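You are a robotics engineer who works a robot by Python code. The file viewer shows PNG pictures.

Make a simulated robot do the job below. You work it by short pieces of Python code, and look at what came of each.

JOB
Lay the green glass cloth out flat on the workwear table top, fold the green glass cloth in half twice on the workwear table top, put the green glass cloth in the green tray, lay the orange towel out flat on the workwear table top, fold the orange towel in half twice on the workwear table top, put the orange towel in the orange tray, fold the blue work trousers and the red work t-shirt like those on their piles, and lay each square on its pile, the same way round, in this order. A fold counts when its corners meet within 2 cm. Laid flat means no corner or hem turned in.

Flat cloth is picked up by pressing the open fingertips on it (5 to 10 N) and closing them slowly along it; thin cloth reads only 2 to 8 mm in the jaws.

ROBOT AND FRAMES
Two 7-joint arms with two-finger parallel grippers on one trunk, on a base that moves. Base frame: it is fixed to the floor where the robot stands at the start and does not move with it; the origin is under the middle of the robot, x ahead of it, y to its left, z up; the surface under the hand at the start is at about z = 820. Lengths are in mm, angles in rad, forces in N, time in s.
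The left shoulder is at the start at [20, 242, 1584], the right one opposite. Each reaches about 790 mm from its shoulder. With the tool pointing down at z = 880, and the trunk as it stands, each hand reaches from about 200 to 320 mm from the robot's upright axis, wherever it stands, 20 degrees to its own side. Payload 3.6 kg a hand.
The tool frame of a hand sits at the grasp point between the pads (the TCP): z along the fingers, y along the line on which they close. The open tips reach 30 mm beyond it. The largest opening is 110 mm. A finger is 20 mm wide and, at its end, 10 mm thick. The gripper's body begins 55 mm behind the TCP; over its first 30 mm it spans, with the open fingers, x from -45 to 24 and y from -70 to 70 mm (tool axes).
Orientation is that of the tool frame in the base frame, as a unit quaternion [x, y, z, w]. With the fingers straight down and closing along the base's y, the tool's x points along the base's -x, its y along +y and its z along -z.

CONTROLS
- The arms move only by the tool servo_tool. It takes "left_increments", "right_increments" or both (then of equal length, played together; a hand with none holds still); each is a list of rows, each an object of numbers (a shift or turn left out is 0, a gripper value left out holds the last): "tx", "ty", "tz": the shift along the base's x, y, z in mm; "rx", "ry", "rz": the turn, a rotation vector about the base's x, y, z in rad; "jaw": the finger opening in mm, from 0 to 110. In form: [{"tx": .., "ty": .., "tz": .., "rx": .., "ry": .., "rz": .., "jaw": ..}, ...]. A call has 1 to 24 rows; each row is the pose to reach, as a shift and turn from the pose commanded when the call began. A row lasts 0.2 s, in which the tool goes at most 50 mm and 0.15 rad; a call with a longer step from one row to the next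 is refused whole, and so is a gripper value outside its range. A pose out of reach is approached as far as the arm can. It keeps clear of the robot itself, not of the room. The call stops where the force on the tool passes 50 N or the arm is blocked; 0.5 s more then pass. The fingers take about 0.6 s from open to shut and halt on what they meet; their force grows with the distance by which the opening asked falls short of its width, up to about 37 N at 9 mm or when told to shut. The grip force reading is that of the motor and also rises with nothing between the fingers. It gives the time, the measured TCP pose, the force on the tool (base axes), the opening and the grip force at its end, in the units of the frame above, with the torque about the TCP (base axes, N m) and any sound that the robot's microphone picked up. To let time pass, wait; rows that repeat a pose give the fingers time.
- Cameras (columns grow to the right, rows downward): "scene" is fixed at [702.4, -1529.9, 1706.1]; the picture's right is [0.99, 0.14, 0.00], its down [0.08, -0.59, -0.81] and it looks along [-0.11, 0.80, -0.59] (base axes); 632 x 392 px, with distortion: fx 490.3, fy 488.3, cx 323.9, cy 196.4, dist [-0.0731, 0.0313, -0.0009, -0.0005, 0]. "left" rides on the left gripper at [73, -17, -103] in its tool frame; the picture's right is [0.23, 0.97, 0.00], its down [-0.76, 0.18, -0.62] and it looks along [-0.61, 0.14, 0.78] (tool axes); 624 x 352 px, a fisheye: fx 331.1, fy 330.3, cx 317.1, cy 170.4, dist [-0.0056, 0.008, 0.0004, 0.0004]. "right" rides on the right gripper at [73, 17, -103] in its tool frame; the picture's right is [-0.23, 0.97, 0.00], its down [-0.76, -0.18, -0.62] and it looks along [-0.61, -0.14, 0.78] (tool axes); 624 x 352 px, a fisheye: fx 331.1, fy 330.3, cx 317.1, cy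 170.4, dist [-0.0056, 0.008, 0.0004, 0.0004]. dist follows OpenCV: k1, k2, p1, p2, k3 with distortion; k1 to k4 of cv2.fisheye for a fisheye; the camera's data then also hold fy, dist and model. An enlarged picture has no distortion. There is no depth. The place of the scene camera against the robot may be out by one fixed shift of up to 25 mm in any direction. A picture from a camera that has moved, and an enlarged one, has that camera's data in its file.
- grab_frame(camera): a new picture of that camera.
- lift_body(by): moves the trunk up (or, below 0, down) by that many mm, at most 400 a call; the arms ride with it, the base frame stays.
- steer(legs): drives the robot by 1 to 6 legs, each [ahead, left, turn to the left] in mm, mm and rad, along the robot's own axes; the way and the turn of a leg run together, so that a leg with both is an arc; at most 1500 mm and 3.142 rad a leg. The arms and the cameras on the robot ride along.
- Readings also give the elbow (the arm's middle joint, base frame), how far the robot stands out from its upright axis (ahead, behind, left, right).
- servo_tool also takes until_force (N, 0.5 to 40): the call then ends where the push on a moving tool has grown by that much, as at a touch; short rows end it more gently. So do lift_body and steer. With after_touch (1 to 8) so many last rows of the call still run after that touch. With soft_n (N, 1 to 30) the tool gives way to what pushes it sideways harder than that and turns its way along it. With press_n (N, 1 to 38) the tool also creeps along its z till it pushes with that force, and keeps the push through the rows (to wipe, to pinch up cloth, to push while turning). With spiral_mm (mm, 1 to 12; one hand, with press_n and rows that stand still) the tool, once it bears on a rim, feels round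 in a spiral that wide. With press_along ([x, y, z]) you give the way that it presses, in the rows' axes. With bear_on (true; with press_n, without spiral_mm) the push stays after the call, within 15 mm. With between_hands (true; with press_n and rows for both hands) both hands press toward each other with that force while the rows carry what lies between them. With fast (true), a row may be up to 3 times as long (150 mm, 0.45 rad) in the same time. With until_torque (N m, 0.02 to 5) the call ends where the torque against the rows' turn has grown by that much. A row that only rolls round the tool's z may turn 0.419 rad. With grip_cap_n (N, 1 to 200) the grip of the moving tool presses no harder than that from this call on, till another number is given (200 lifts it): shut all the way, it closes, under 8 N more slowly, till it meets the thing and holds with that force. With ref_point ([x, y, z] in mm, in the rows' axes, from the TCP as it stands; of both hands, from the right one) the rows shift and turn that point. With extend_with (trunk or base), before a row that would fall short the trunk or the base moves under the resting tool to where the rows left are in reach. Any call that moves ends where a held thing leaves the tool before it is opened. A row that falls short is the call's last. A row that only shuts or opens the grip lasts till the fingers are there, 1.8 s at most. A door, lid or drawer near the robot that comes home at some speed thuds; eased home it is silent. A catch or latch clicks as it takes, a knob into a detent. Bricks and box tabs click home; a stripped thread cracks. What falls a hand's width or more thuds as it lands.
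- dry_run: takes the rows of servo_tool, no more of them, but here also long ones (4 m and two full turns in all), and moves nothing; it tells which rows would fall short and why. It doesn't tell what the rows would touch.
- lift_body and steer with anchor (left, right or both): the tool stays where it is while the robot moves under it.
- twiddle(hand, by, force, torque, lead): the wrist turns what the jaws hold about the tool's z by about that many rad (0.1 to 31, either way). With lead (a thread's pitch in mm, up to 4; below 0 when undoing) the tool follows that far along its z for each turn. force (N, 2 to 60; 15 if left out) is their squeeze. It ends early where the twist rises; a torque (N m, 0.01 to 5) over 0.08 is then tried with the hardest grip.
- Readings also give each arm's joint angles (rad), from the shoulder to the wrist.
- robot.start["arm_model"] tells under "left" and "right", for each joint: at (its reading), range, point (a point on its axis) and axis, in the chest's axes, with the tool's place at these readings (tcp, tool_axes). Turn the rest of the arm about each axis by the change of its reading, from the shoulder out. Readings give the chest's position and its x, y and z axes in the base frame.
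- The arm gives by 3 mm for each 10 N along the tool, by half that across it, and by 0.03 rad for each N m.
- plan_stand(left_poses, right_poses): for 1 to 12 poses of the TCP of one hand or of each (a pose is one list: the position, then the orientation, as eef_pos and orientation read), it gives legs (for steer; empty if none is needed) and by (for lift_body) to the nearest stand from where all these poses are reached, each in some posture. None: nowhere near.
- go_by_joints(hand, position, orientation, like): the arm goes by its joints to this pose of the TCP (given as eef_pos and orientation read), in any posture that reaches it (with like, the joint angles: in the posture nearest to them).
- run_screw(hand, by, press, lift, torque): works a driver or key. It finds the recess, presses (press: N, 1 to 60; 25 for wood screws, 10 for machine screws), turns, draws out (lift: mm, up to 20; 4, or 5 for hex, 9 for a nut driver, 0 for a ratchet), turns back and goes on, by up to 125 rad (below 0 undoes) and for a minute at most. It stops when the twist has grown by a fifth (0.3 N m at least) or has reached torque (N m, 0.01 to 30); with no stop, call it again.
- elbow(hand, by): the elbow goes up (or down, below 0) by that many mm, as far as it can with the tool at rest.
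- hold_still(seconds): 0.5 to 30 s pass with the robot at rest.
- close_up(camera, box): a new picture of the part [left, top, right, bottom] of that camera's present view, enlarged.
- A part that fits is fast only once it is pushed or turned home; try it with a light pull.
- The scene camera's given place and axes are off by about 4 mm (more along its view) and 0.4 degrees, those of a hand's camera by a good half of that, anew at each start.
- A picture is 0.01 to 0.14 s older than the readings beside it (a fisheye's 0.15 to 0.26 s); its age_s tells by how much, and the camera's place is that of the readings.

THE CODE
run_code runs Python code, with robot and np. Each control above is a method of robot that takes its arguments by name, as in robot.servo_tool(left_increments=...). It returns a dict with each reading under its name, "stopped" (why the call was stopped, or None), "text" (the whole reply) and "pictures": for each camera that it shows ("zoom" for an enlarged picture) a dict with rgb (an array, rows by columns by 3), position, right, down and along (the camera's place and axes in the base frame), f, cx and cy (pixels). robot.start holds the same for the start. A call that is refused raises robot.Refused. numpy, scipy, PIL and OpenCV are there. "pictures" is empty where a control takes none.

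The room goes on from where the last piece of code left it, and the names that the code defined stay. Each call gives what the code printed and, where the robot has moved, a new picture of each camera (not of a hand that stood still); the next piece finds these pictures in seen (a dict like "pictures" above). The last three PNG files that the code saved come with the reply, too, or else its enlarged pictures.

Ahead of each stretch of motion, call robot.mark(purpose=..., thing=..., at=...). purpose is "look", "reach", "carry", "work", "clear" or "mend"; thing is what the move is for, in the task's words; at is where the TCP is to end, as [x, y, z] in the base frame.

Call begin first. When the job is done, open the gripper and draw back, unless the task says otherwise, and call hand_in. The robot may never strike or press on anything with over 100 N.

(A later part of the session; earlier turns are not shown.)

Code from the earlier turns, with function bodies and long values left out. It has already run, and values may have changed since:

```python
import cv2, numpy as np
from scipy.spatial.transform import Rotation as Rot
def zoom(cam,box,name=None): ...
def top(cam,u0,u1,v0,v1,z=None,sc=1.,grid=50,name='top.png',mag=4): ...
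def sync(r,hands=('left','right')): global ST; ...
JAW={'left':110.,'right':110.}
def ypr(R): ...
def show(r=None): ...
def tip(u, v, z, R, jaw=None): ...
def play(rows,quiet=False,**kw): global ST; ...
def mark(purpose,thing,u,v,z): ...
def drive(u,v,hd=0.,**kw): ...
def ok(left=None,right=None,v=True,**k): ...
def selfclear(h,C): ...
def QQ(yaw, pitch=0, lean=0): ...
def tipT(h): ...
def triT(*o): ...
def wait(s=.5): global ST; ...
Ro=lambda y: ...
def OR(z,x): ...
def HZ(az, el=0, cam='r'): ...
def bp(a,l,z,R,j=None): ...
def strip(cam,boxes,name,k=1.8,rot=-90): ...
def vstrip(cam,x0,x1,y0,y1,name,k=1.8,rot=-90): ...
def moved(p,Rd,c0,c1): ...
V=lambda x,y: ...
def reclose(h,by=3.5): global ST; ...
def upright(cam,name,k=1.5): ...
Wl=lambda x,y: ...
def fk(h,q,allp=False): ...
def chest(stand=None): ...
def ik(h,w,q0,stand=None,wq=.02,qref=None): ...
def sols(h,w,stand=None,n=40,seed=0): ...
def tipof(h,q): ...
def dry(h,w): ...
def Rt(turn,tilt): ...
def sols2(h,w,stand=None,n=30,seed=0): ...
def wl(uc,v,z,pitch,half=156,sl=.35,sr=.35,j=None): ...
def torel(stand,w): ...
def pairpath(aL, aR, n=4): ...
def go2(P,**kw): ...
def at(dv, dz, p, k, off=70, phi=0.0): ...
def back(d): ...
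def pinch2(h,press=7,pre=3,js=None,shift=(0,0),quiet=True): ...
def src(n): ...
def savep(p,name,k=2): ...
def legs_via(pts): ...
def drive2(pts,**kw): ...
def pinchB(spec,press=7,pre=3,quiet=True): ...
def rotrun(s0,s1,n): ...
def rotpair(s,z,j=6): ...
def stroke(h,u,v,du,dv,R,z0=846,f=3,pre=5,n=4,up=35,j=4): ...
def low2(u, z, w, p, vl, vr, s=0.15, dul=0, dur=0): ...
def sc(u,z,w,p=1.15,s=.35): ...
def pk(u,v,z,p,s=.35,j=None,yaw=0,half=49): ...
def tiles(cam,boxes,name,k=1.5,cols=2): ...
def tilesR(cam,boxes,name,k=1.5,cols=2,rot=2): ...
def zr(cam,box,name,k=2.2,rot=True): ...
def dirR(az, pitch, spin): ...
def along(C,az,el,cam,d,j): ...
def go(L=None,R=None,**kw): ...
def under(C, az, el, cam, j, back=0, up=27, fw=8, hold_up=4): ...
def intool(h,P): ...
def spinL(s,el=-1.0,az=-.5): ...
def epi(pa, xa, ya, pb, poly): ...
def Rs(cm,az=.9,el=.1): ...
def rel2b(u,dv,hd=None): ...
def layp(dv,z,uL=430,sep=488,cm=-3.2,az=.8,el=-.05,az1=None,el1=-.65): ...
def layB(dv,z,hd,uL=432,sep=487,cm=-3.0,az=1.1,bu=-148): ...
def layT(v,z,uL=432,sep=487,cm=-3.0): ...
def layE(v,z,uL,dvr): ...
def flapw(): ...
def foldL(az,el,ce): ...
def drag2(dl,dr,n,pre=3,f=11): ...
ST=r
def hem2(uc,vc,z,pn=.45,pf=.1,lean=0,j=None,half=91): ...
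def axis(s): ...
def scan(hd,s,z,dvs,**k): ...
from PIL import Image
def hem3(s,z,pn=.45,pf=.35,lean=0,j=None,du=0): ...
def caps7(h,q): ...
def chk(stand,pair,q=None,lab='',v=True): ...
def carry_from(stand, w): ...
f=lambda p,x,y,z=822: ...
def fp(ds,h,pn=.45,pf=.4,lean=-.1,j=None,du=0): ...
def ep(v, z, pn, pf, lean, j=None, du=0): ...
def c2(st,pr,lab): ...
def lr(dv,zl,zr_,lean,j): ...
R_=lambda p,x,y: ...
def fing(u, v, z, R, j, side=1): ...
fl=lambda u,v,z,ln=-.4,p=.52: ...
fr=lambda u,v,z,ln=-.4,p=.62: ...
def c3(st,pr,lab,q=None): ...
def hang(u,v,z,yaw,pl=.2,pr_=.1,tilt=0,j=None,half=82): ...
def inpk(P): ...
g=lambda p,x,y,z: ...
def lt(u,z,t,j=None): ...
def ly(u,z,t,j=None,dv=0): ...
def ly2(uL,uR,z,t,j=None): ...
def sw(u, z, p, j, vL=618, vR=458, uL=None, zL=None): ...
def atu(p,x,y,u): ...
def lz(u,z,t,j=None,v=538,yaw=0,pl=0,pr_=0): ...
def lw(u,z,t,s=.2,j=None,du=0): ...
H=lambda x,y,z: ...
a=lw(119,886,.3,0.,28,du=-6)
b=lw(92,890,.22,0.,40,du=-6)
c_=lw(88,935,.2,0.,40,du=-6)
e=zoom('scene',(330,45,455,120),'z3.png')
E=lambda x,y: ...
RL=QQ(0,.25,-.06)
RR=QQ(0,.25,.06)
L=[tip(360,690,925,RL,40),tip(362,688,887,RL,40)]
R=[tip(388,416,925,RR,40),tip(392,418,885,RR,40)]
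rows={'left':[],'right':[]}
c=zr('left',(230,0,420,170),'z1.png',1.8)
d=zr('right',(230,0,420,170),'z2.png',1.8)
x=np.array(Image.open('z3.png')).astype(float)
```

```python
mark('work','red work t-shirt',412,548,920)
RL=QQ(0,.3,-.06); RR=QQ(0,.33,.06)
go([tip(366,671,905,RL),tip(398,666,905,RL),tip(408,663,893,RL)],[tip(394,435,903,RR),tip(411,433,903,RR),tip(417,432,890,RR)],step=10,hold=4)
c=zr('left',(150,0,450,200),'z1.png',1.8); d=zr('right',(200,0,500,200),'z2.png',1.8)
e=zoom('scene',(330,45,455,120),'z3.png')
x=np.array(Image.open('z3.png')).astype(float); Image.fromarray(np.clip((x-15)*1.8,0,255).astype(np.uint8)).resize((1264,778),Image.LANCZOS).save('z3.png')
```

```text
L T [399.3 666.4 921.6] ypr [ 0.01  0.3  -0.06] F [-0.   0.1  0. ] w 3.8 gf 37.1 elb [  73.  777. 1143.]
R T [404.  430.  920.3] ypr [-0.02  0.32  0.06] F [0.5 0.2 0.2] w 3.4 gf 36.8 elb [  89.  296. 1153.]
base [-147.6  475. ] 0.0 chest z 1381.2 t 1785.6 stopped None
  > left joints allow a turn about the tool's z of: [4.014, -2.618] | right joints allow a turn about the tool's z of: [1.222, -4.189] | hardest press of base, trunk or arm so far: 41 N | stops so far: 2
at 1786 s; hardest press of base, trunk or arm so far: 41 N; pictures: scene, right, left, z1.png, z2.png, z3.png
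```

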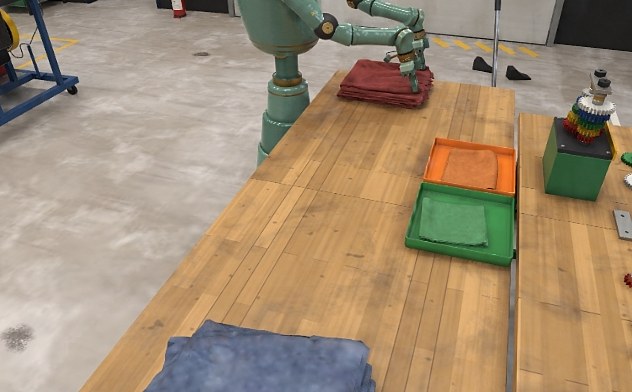

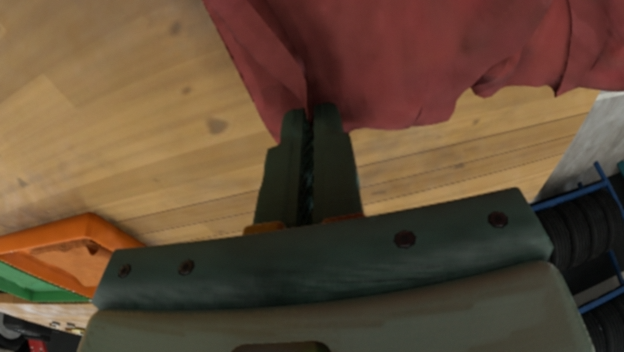

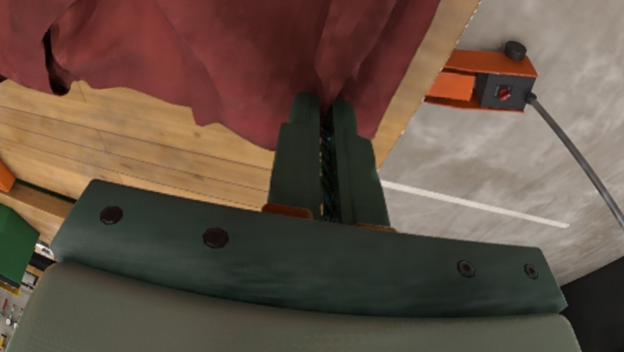

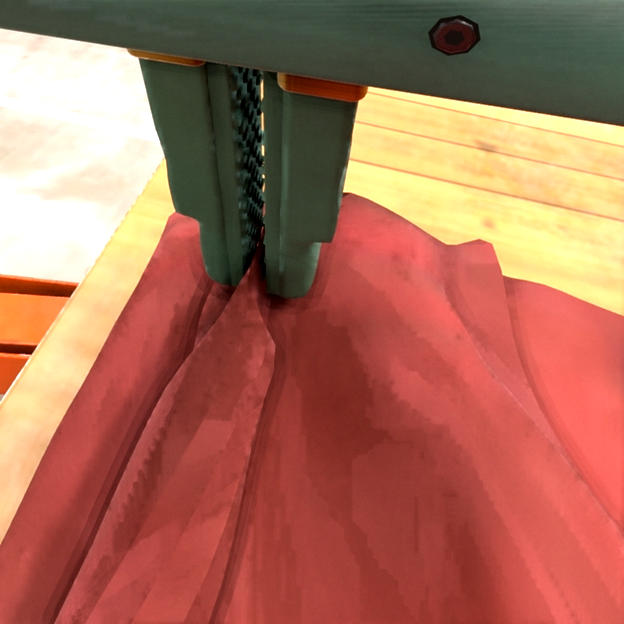

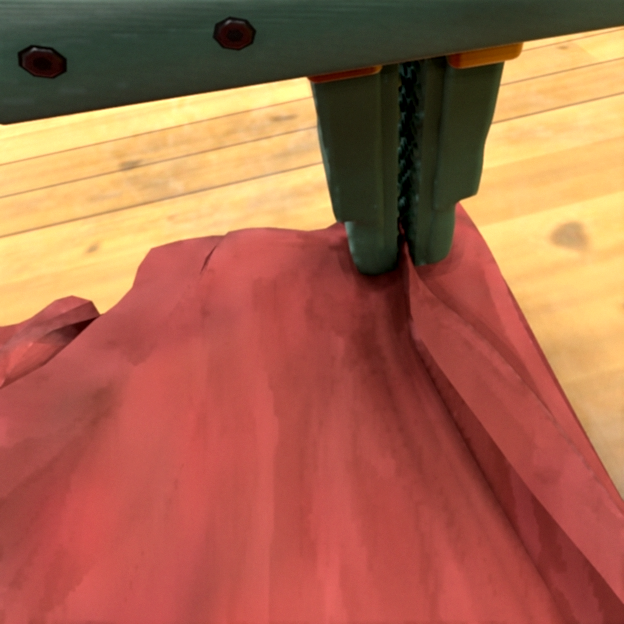

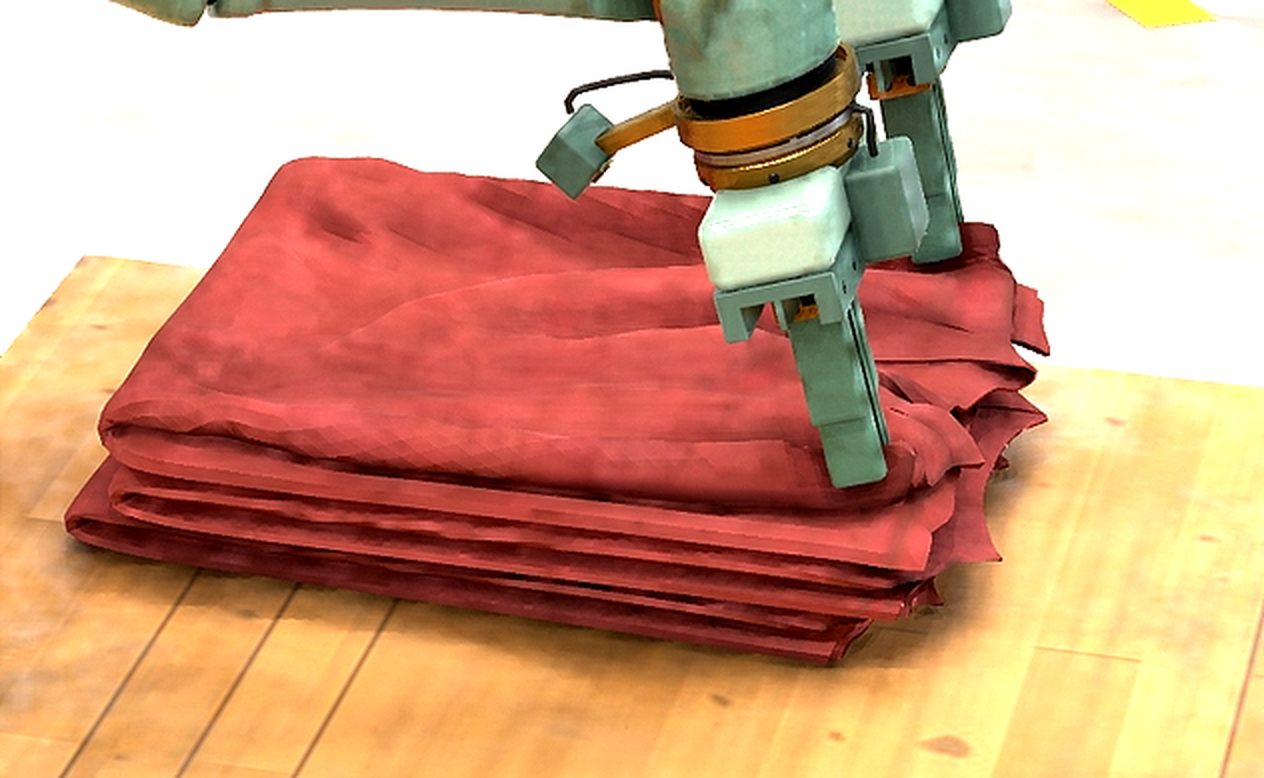

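```python
go([tip(413,663,892,RL)],[tip(422,432,889,RR)],step=6,quiet=True)
mark('clear','red work t-shirt',330,545,1060)
go([tip(413,672,893,RL,26),tip(412,692,900,RL,36),tip(395,695,950,RL,40),tip(330,690,1030,QQ(0,.1,0),40)],[tip(421,423,890,RR,26),tip(420,402,897,RR,36),tip(400,398,950,RR,40),tip(330,400,1030,QQ(0,.1,0),40)],step=20,hold=4)
e=zoom('scene',(330,45,455,120),'z3.png')
x=np.array(Image.open('z3.png')).astype(float); Image.fromarray(np.clip((x-15)*1.8,0,255).astype(np.uint8)).resize((1264,778),Image.LANCZOS).save('z3.png')
c=zr('left',(90,0,420,160),'z1.png',1.8); d=zr('right',(230,0,560,160),'z2.png',1.8)
```

```text
L T [ 328.5  693.  1059.2] ypr [-0.   0.1 -0. ] F [ 0.4 -0.4  0. ] w 39.9 gf 0.0 elb [  66.  823. 1151.]
R T [ 326.1  400.  1060.4] ypr [0.  0.1 0. ] F [-0.2  0.6  0. ] w 39.8 gf 0.1 elb [ 124.  176. 1194.]
base [-147.6  475. ] 0.0 chest z 1381.6 t 1790.1 stopped None
  > left joints allow a turn about the tool's z of: [4.363, -1.92] | right joints allow a turn about the tool's z of: [1.222, -4.712] | hardest press of base, trunk or arm so far: 41 N | stops so far: 2
at 1790 s; hardest press of base, trunk or arm so far: 41 N; pictures: scene, right, left, z3.png, z1.png, z2.png
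```

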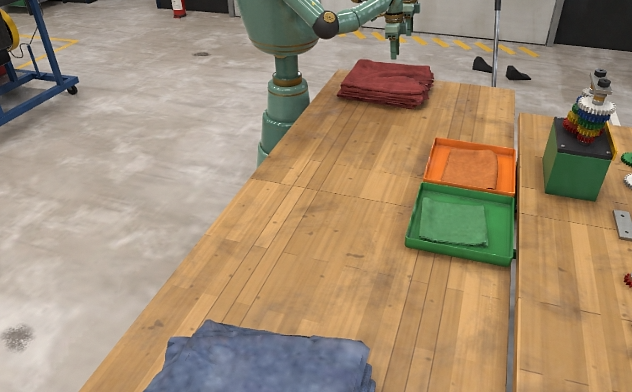

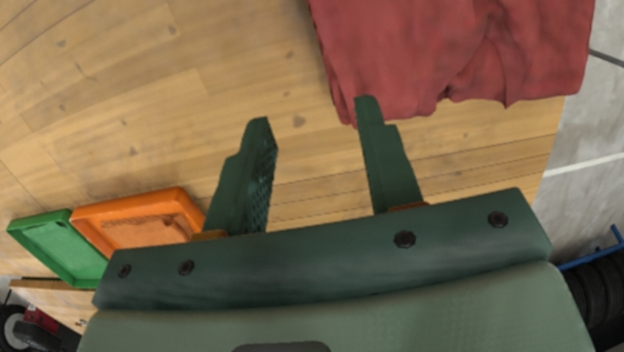

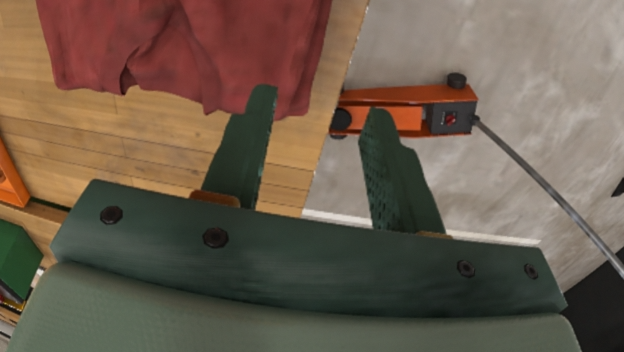

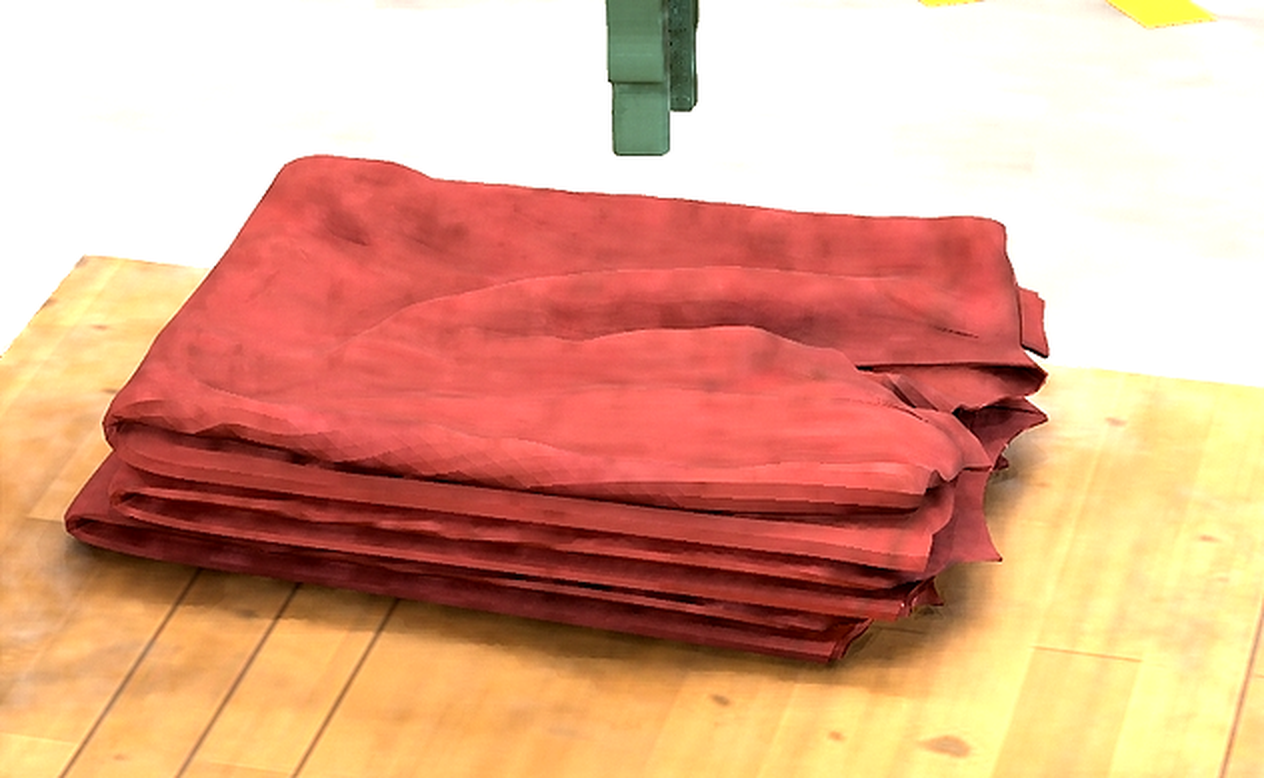

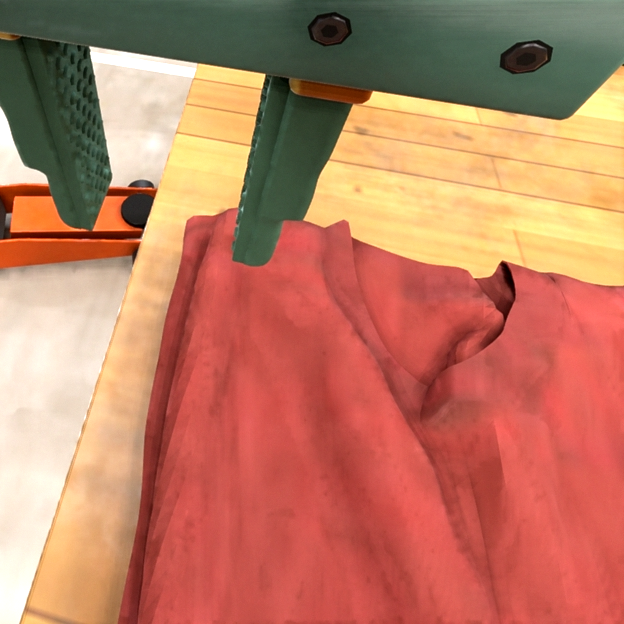

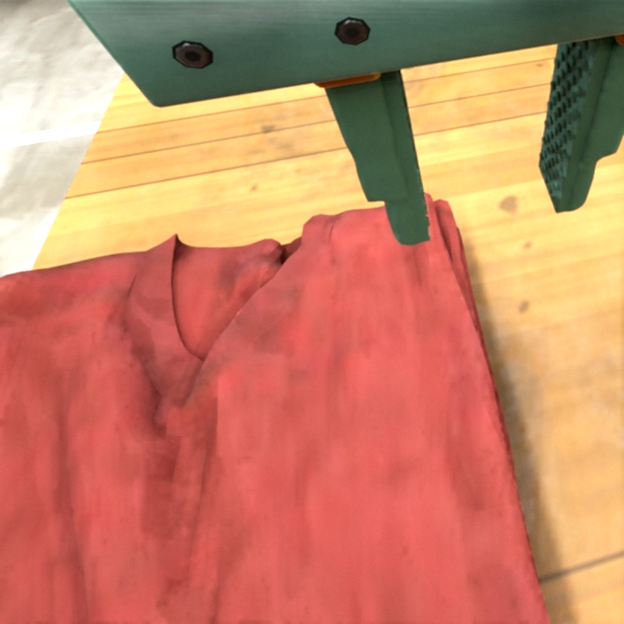

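```python
E=lambda x,y:(e,x/2,y/2)
for lab,o in dict(shR=(E(935,470),R_(d,428,196)),hemR=(E(926,568),R_(d,447,202)),neckL=(E(1046,374),R_(d,176,235)),neckL2=(R_(c,346,221),R_(d,176,235)),neckR=(R_(c,505,262),R_(d,318,215)),shL=(E(1003,224),R_(c,232,210)),shL2=(E(1003,224),R_(d,0,278)),V=(R_(c,430,385),R_(d,204,360)),bump=(R_(c,495,420),R_(d,220,376)),bump2=(E(750,326),R_(c,500,490))).items():
    X,res=triT(*o); print(lab,X,res)
print('hemL',f(c,188,218,878))
tl=top('left',200,500,360,740,z=888,sc=2.4,name='z1.png',mag=3)
tl=top('right',200,500,360,740,z=888,sc=2.4,name='z2.png',mag=3)
tl=top('scene',60,520,340,760,z=888,sc=2,name='z3.png')
```

```text
shR [441.1 419.3 898.6] [4.6 4.6]
hemR [448.2 404.4 868.6] [1.1 1.1]
neckL [465.8 595.8 872.3] [1. 1.]
neckL2 [467.  596.5 870.4] [0.6 0.6]
neckR [457.4 497.3 873.4] [0.3 0.3]
shL [432.9 674.9 904.8] [0.4 0.4]
shL2 [433.  670.5 905.7] [1.2 1.2]
V [366.5 557.2 879. ] [0.9 0.9]
bump [348.3 538.1 898.5] [0. 0.]
bump2 [334.9 543.3 897.2] [14.5 14.5]
hemL [439. 703. 878.]
at 1790 s; hardest press of base, trunk or arm so far: 41 N; pictures: z1.png, z2.png, z3.png
```

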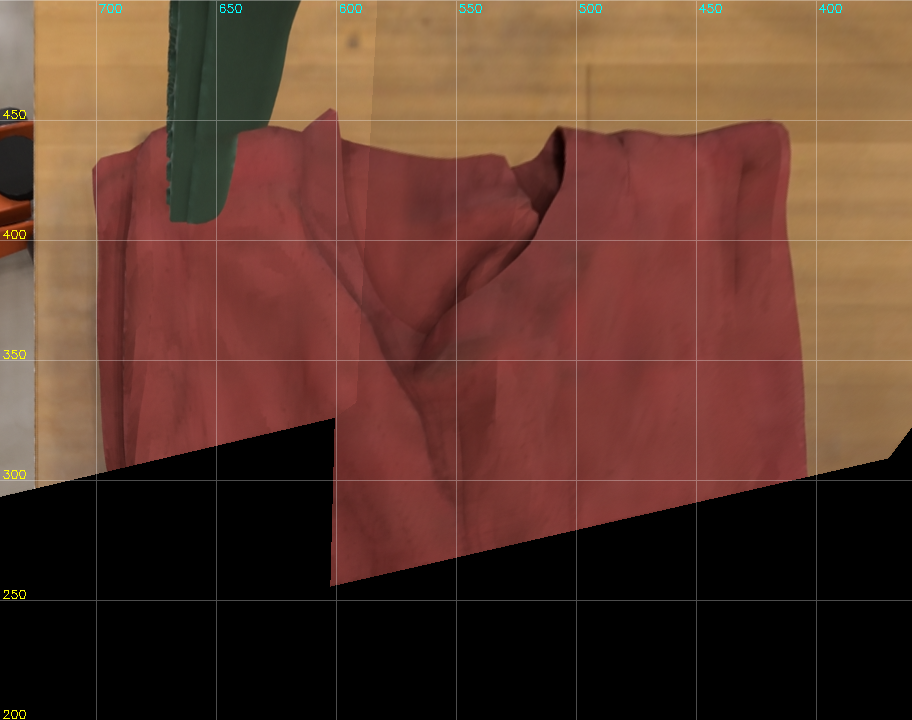

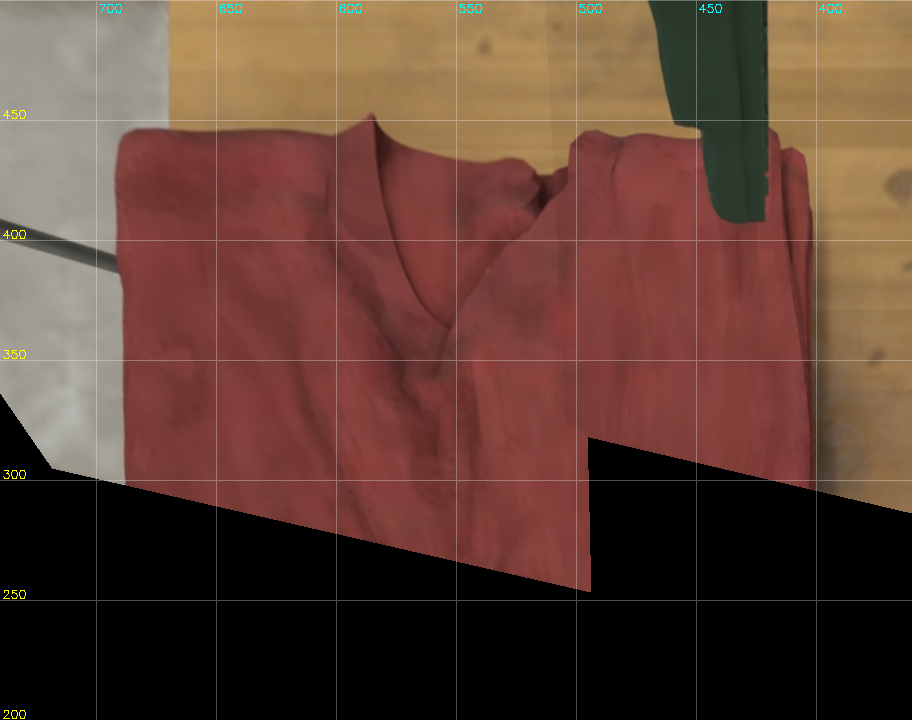

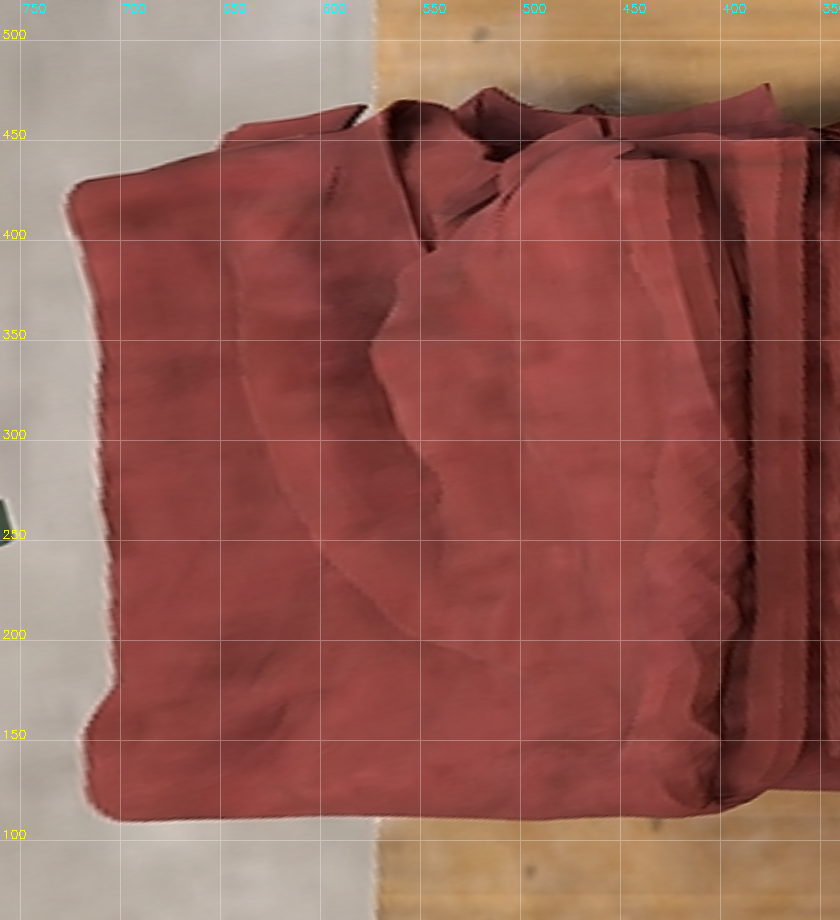

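```python
mark('work','red work t-shirt',418,548,912)
RL=QQ(0,.32,0); RR=QQ(0,.36,0)
L=[tip(405,648,935,RL,4),tip(414,654,900,RL,4),tip(416,666,884,RL,4),tip(417,681,881,RL,4),tip(416,688,900,RL,4),tip(400,692,945,RL,4)]
R=[tip(408,444,935,RR,4),tip(420,438,897,RR,4),tip(423,429,882,RR,4),tip(424,418,879,RR,4),tip(423,412,897,RR,4),tip(404,406,945,RR,4)]
print(ok(L,R))
go(L[:1],R[:1],step=40,quiet=True); go(L[1:],R[1:],step=11,quiet=True)
mark('clear','red work t-shirt',300,545,1060)
go([tip(310,690,1030,QQ(0,.1,0),24)],[tip(310,400,1030,QQ(0,.1,0),24)],hold=4)
e=zoom('scene',(330,45,455,120),'z3.png')
x=np.array(Image.open('z3.png')).astype(float); Image.fromarray(np.clip((x-15)*1.8,0,255).astype(np.uint8)).resize((1264,778),Image.LANCZOS).save('z3.png')
c=zr('left',(90,0,420,160),'z1.png',1.8); d=zr('right',(230,0,560,160),'z2.png',1.8)
```

```text
True
L T [ 306.8  691.9 1060.3] ypr [-0.   0.1  0. ] F [0.6 0.3 0.3] w 24.1 gf 0.0 elb [  59.  839. 1152.]
R T [ 303.9  401.9 1059.4] ypr [ 0.   0.1 -0. ] F [-0.6  0.7  0.7] w 24.2 gf 0.0 elb [ 125.  166. 1191.]
base [-147.6  475. ] 0.0 chest z 1381.1 t 1796.9 stopped None
  > left joints allow a turn about the tool's z of: [4.538, -1.396] | right joints allow a turn about the tool's z of: [1.047, -4.712] | hardest press of base, trunk or arm so far: 41 N | stops so far: 2
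at 1797 s; hardest press of base, trunk or arm so far: 41 N; pictures: scene, right, left, z3.png, z1.png, z2.png
```

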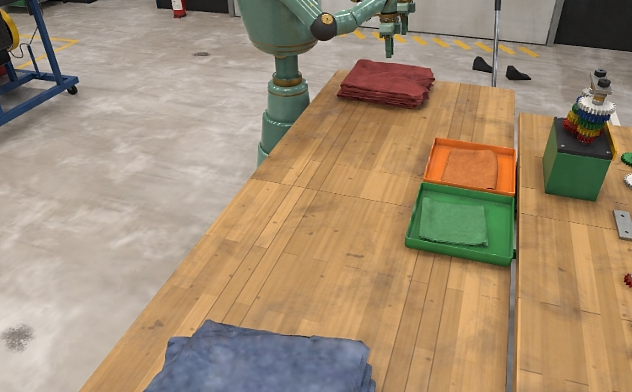

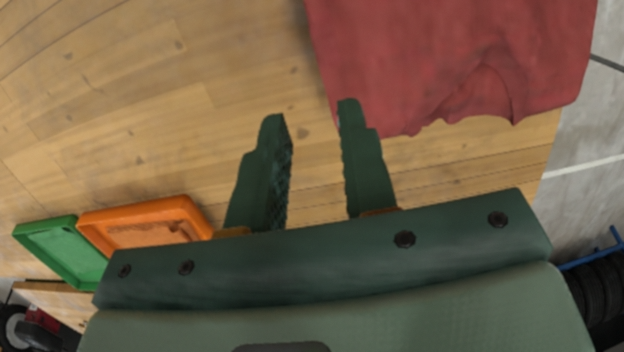

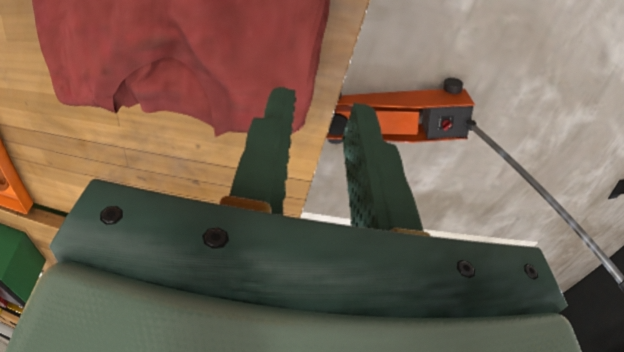

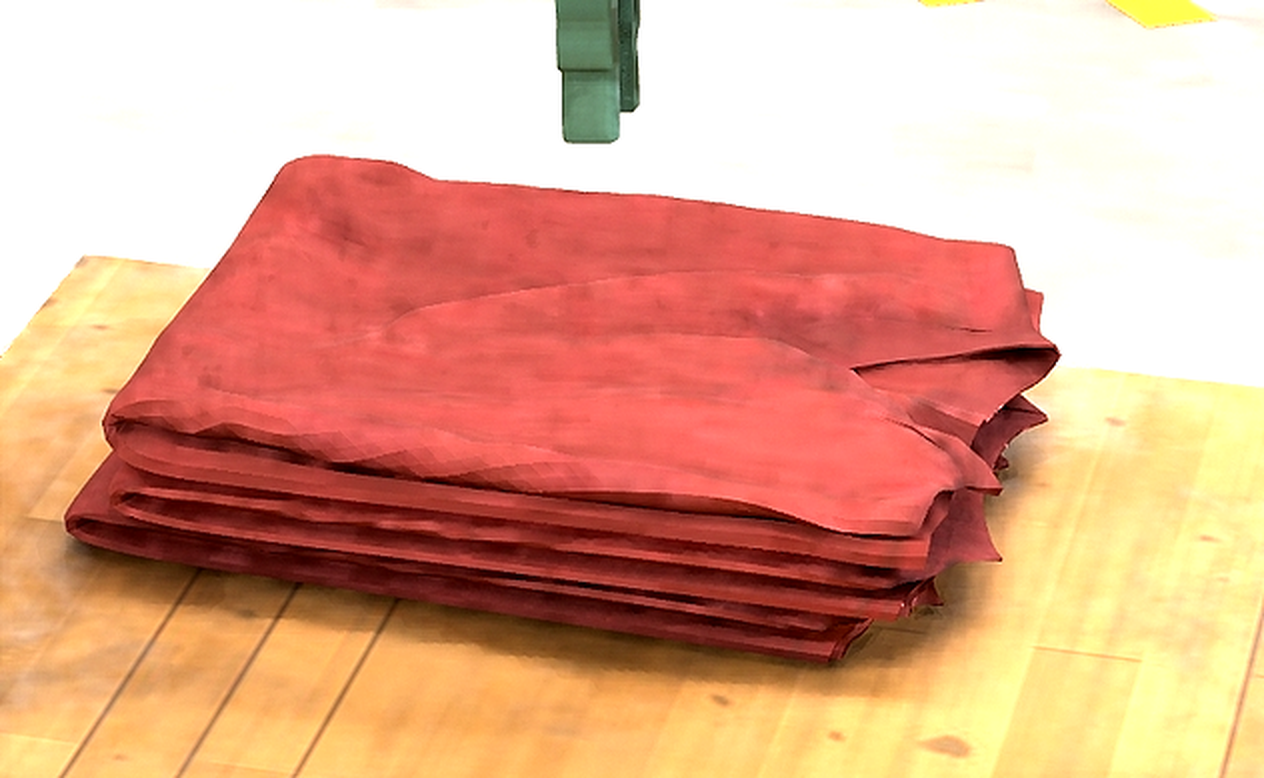

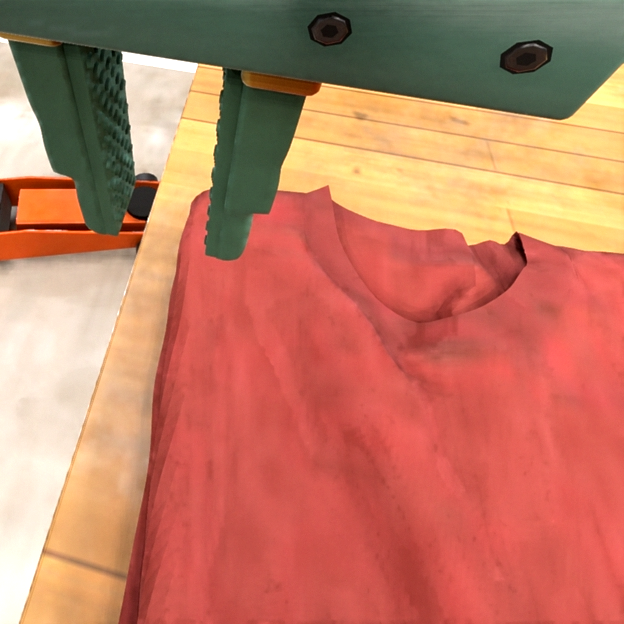

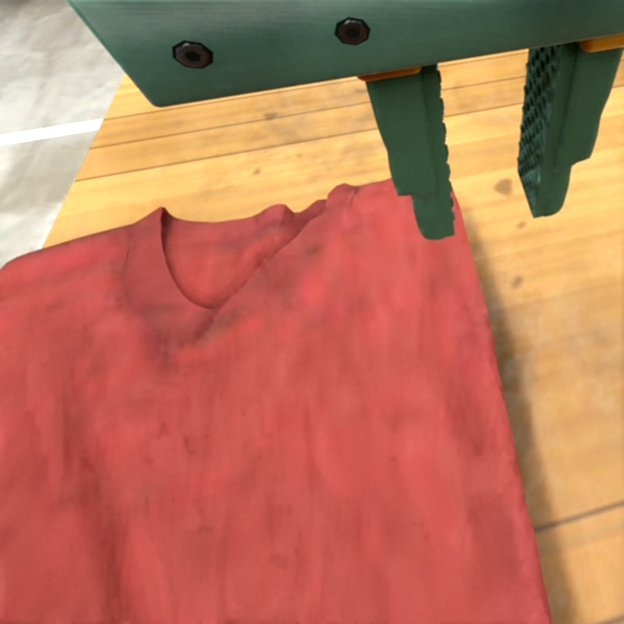

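```python
E=lambda x,y:(e,x/2,y/2)
for lab,o in dict(shR=(E(918,533),R_(d,453,190)),shL=(E(1013,248),R_(c,197,195)),neckL=(R_(c,328,186),R_(d,163,208)),neckR=(R_(c,517,233),R_(d,345,185))).items():
    X,res=triT(*o); print(lab,X,res)
tl=top('scene',450,860,-480,260,z=856,sc=1.5,name='z2.png')
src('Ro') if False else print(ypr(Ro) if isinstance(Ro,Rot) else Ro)
import inspect
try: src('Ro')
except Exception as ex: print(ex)
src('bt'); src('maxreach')
```

```text
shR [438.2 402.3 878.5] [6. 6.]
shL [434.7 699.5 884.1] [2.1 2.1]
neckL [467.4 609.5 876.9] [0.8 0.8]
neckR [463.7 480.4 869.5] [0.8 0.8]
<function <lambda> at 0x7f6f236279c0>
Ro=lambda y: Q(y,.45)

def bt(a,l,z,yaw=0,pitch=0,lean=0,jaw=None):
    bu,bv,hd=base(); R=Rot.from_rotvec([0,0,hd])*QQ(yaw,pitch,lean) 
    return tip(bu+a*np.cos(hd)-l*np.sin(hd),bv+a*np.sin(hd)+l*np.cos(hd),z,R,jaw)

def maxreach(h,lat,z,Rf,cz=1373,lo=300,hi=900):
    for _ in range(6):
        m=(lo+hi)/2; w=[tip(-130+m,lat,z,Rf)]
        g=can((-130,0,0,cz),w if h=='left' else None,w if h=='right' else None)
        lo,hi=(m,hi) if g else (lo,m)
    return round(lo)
at 1797 s; hardest press of base, trunk or arm so far: 41 N; pictures: z2.png
```

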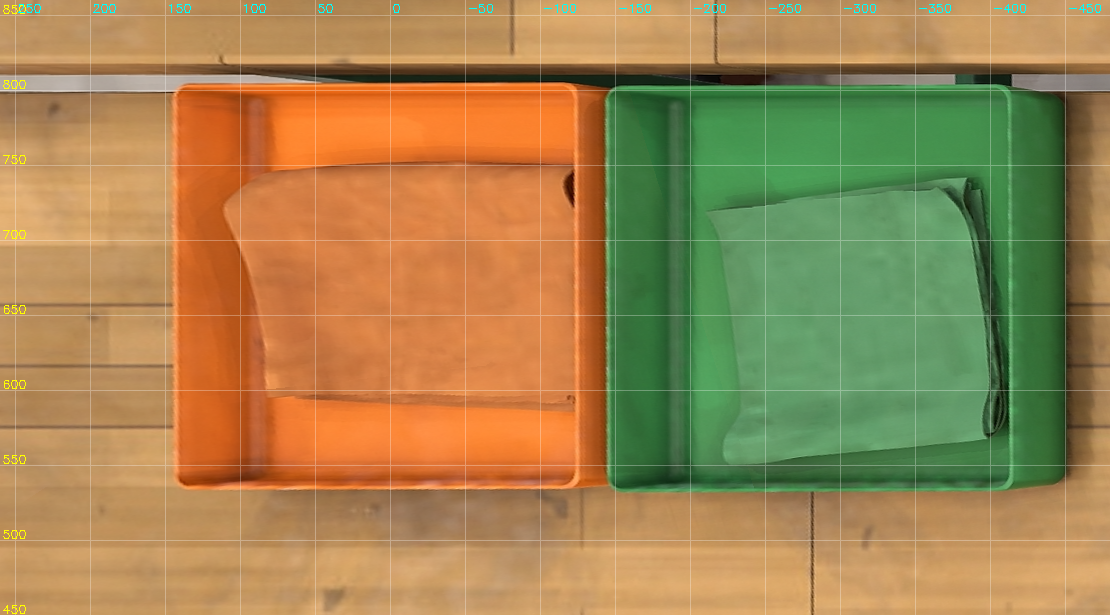

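```python
mark('reach','orange tray',560,141,868)
go([tip(310,715,1000,QQ(.6,.3,0),24)],[tip(170,235,1060,QQ(0,.2,0),24)],quiet=True)
drive2([(-190,235,-.3),(-140,-10,-.6)])
L=[tip(500,135,950,Ro(0),24),tip(566,142,895,Ro(0),24)]
go(L,None,hold=4)
c=zr('left',(220,0,420,170),'z1.png',1.3)
e=zoom('scene',(400,90,530,210),'z3.png')
```

```text
L T [ 368.4  -54.1 1029.1] ypr [ 0.03  0.25 -0.17] F [ 0.2  0.3 -0.1] w 24.1 gf 0.0 elb [ 191.  215. 1120.]
R T [ -16.7 -376.2 1090.5] ypr [-0.59  0.2  -0.  ] F [-0.4  0.3 -0.1] w 24.2 gf 0.0 elb [-298. -496. 1236.]
base [-139.7   -8. ] -0.595 chest z 1381.3 t 1802.6 stopped None
  > hardest press of base, trunk or arm so far: 41 N | stops so far: 2
L T [549.9 140.3 922.7] ypr [-0.    0.45  0.  ] F [ 0.4 -0.  -0.2] w 24.1 gf 0.1 elb [ 217.  272. 1155.]
R T [ -17.6 -376.4 1090.8] ypr [-0.59  0.19 -0.  ] F [ 0.2 -0.1  0.2] w 24.2 gf 0.1 elb [-298. -496. 1236.]
base [-139.8   -7.7] -0.595 chest z 1381.7 t 1805.2 stopped None
  > left joints allow a turn about the tool's z of: [4.363, -4.189] | hardest press of base, trunk or arm so far: 41 N | stops so far: 2
at 1805 s; hardest press of base, trunk or arm so far: 41 N; pictures: scene, right, left, z1.png, z3.png
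```

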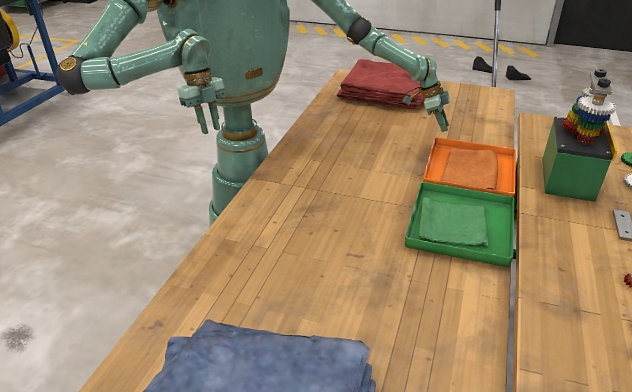

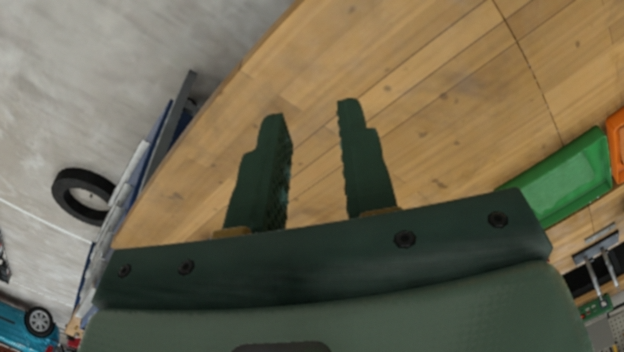

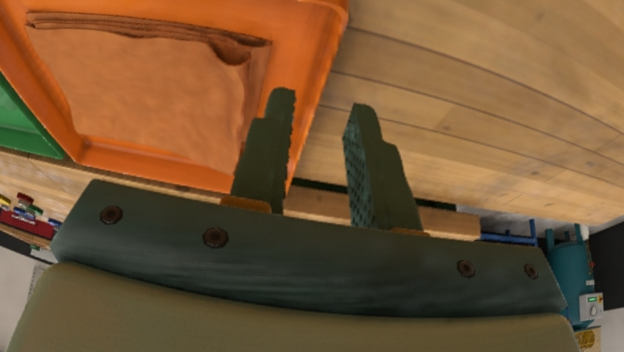

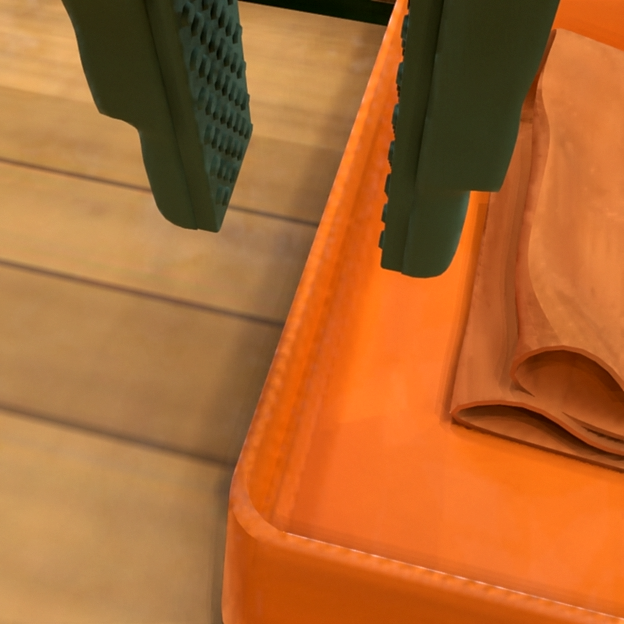

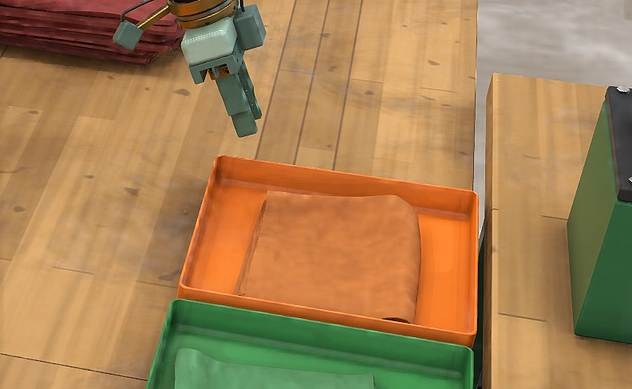

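```python
print([f(c,x,y,856) for x,y in[(238,480),(285,340),(330,215),(400,10),(275,533)]])
vw=np.mean([f(c,x,y,856)[1] for x,y in[(238,480),(285,340),(330,215)]]); print(vw)
path=[tip(480,vw,840,Ro(0)),tip(380,vw-1,840,Ro(0)),tip(290,vw-3,840,Ro(0))]
print(ok([tip(571,vw,840,Ro(0))]+path), ok([tip(571,vw,840,Ro(0))]+path+[tip(205,100,840,Ro(-.04)),tip(143,33,840,Ro(-.08))]))
go([tip(571,vw,840,Ro(0),24)],None,step=20,quiet=True)
r=robot.servo_tool(left_increments=[{'jaw':0}],grip_cap_n=20); ST=r; JAW['left']=0.; show()
c=zr('left',(220,0,420,170),'z1.png',1.3)
```

```text
[array([542., 144., 856.]), array([573., 144., 856.]), array([614., 143., 856.]), array([738., 143., 856.]), array([535., 136., 856.])]
143.66666666666666
True True
L T [555.  141.  867.5] ypr [0.   0.45 0.  ] F [ 1.3 -0.5  0.6] w 2.7 gf 37.2 elb [ 223.  237. 1152.]
R T [ -17.4 -376.4 1090.8] ypr [-0.59  0.2  -0.  ] F [-0.5 -0.7  0.1] w 24.2 gf 0.0 elb [-298. -496. 1236.]
base [-139.8   -7.7] -0.595 chest z 1381.7 t 1807.5 stopped None
  > left joints allow a turn about the tool's z of: [4.189, -4.014] | hardest press of base, trunk or arm so far: 41 N | stops so far: 2
at 1808 s; hardest press of base, trunk or arm so far: 41 N; pictures: scene, left, z1.png
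```

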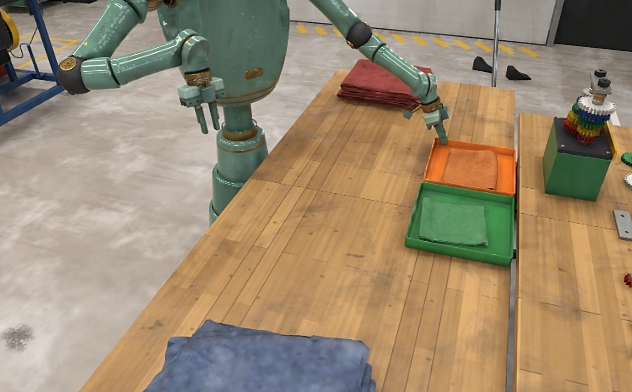

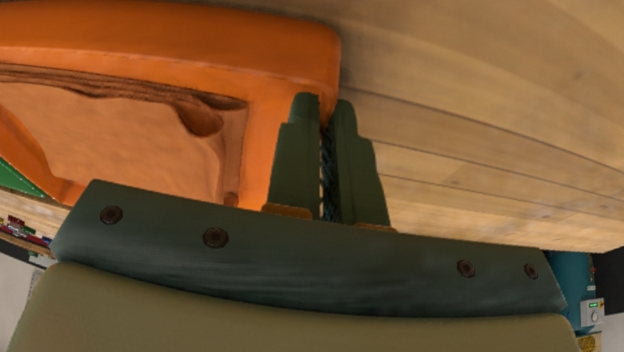

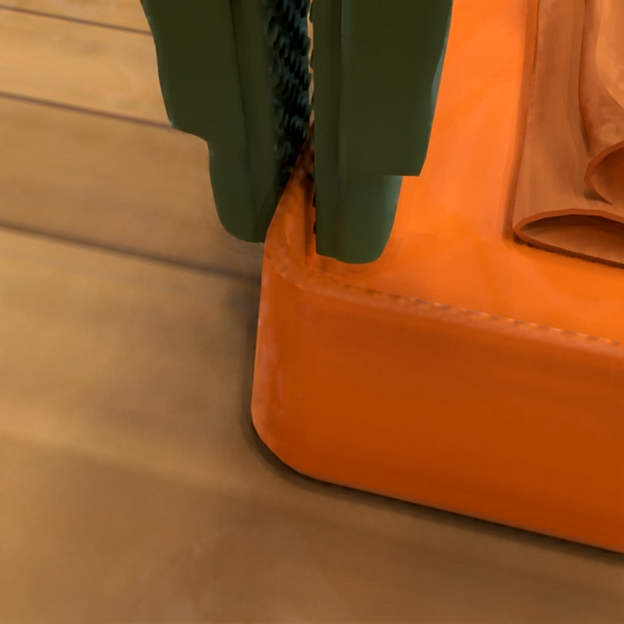

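```python
sync(ST,['left']); t0=tipT('left'); print(t0); z=t0[2]; vw=t0[1]
path=[tip(480,vw,z,Ro(0)),tip(380,vw-1,z,Ro(0)),tip(285,vw-5,z,Ro(-.005)),tip(203,100,z,Ro(-.04)),tip(141,34,z,Ro(-.08))]
qq=np.array(ST['left_joint angles'])
for w in path: qq,e1,e2=ik('left',w,qq,wq=.003); C=caps7('left',qq); print(qq.round(2),round(selfclear('left',C)),C['up'][1].round(),C['cam'][0].round())
mark('carry','orange tray',128,35,867)
go(path,None,step=24,hold=2)
tl=top('scene',40,850,-480,220,z=856,sc=1.2,name='z2.png')
```

```text
[567.98 141.05 840.48]
[ 0.1   0.63 -0.24  1.38  0.64 -1.18  1.13] 50 [  72.  419. -253.] [ 336.  381. -440.]
[-0.21  0.59 -0.18  1.73  0.51 -1.29  1.33] 50 [  -7.  411. -262.] [ 254.  325. -443.]
[-0.45  0.51 -0.2   1.96  0.32 -1.33  1.45] 50 [ -74.  388. -261.] [ 177.  269. -445.]
[-0.55  0.38 -0.33  2.05  0.09 -1.38  1.52] 50 [-111.  347. -264.] [ 126.  196. -446.]
[-0.54  0.2  -0.5   2.02 -0.11 -1.45  1.57] 9 [-116.  289. -278.] [ 108.  111. -447.]
L T [129.7  38.  867.3] ypr [-0.07  0.46 -0.  ] F [1.  1.2 2.7] w 2.6 gf 19.0 elb [ -62.  304. 1106.]
R T [ -17.7 -376.2 1090.9] ypr [-0.59  0.2  -0.  ] F [-0.1 -1.  -1.2] w 24.2 gf 0.1 elb [-298. -496. 1236.]
base [-139.8   -7.7] -0.595 chest z 1381.7 t 1812.2 stopped None
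  > left joints allow a turn about the tool's z of: [6.283, -1.047] | hardest press of base, trunk or arm so far: 41 N | stops so far: 2
at 1812 s; hardest press of base, trunk or arm so far: 41 N; pictures: scene, left, z2.png
```

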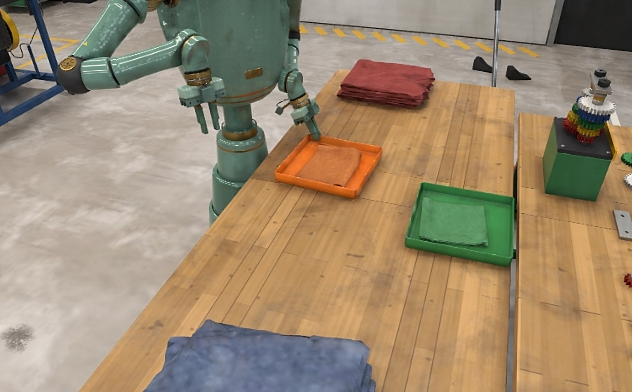

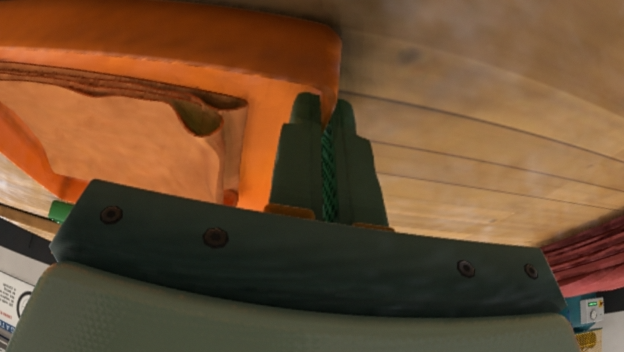

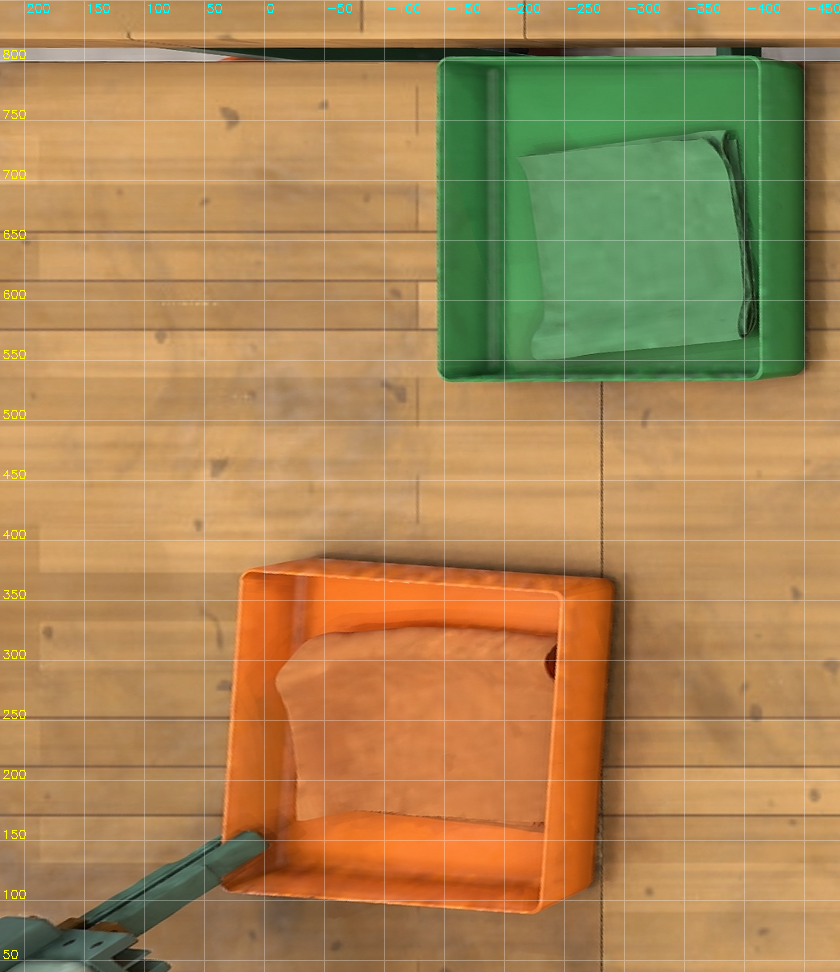

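```python
mark('clear','orange tray',200,50,960)
r=robot.servo_tool(left_increments=[{'jaw':24}],grip_cap_n=200); ST=r; JAW['left']=24.
mark('reach','green tray',555,-146,868)
go([tip(150,36,890,Ro(-.07),24),tip(300,90,935,Ro(-.03),24),tip(530,143,925,Ro(0),24)],None,quiet=True)
drive(-141,-297,-.6)
go([tip(566,-145,895,Ro(0),24)],None,step=25,hold=4)
c=zr('left',(220,0,420,170),'z1.png',1.5)
```

```text
L T [ 517.  -145.6  951.2] ypr [-0.01  0.45 -0.  ] F [ 0.4 -0.3 -0.5] w 23.6 gf 0.1 elb [ 179.  -14. 1127.]
R T [ -17.9 -665.4 1089.5] ypr [-0.59  0.2  -0.  ] F [-0.4  0.3 -0.5] w 24.2 gf 0.0 elb [-297. -782. 1234.]
base [-140.  -295.3] -0.594 chest z 1380.9 t 1819.3 stopped None
  > hardest press of base, trunk or arm so far: 41 N | stops so far: 2
L T [ 554.  -144.3  922.6] ypr [ 0.    0.45 -0.  ] F [-0.5 -0.6 -0.3] w 23.6 gf 0.1 elb [ 202.  -37. 1135.]
R T [ -17.9 -665.8 1089.3] ypr [-0.59  0.2  -0.  ] F [-0.7  0.6 -0.7] w 24.2 gf 0.0 elb [-297. -782. 1234.]
base [-139.9 -295.2] -0.594 chest z 1381.8 t 1821.4 stopped None
  > left joints allow a turn about the tool's z of: [4.189, -4.189] | hardest press of base, trunk or arm so far: 41 N | stops so far: 2
at 1821 s; hardest press of base, trunk or arm so far: 41 N; pictures: scene, right, left, z1.png
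```

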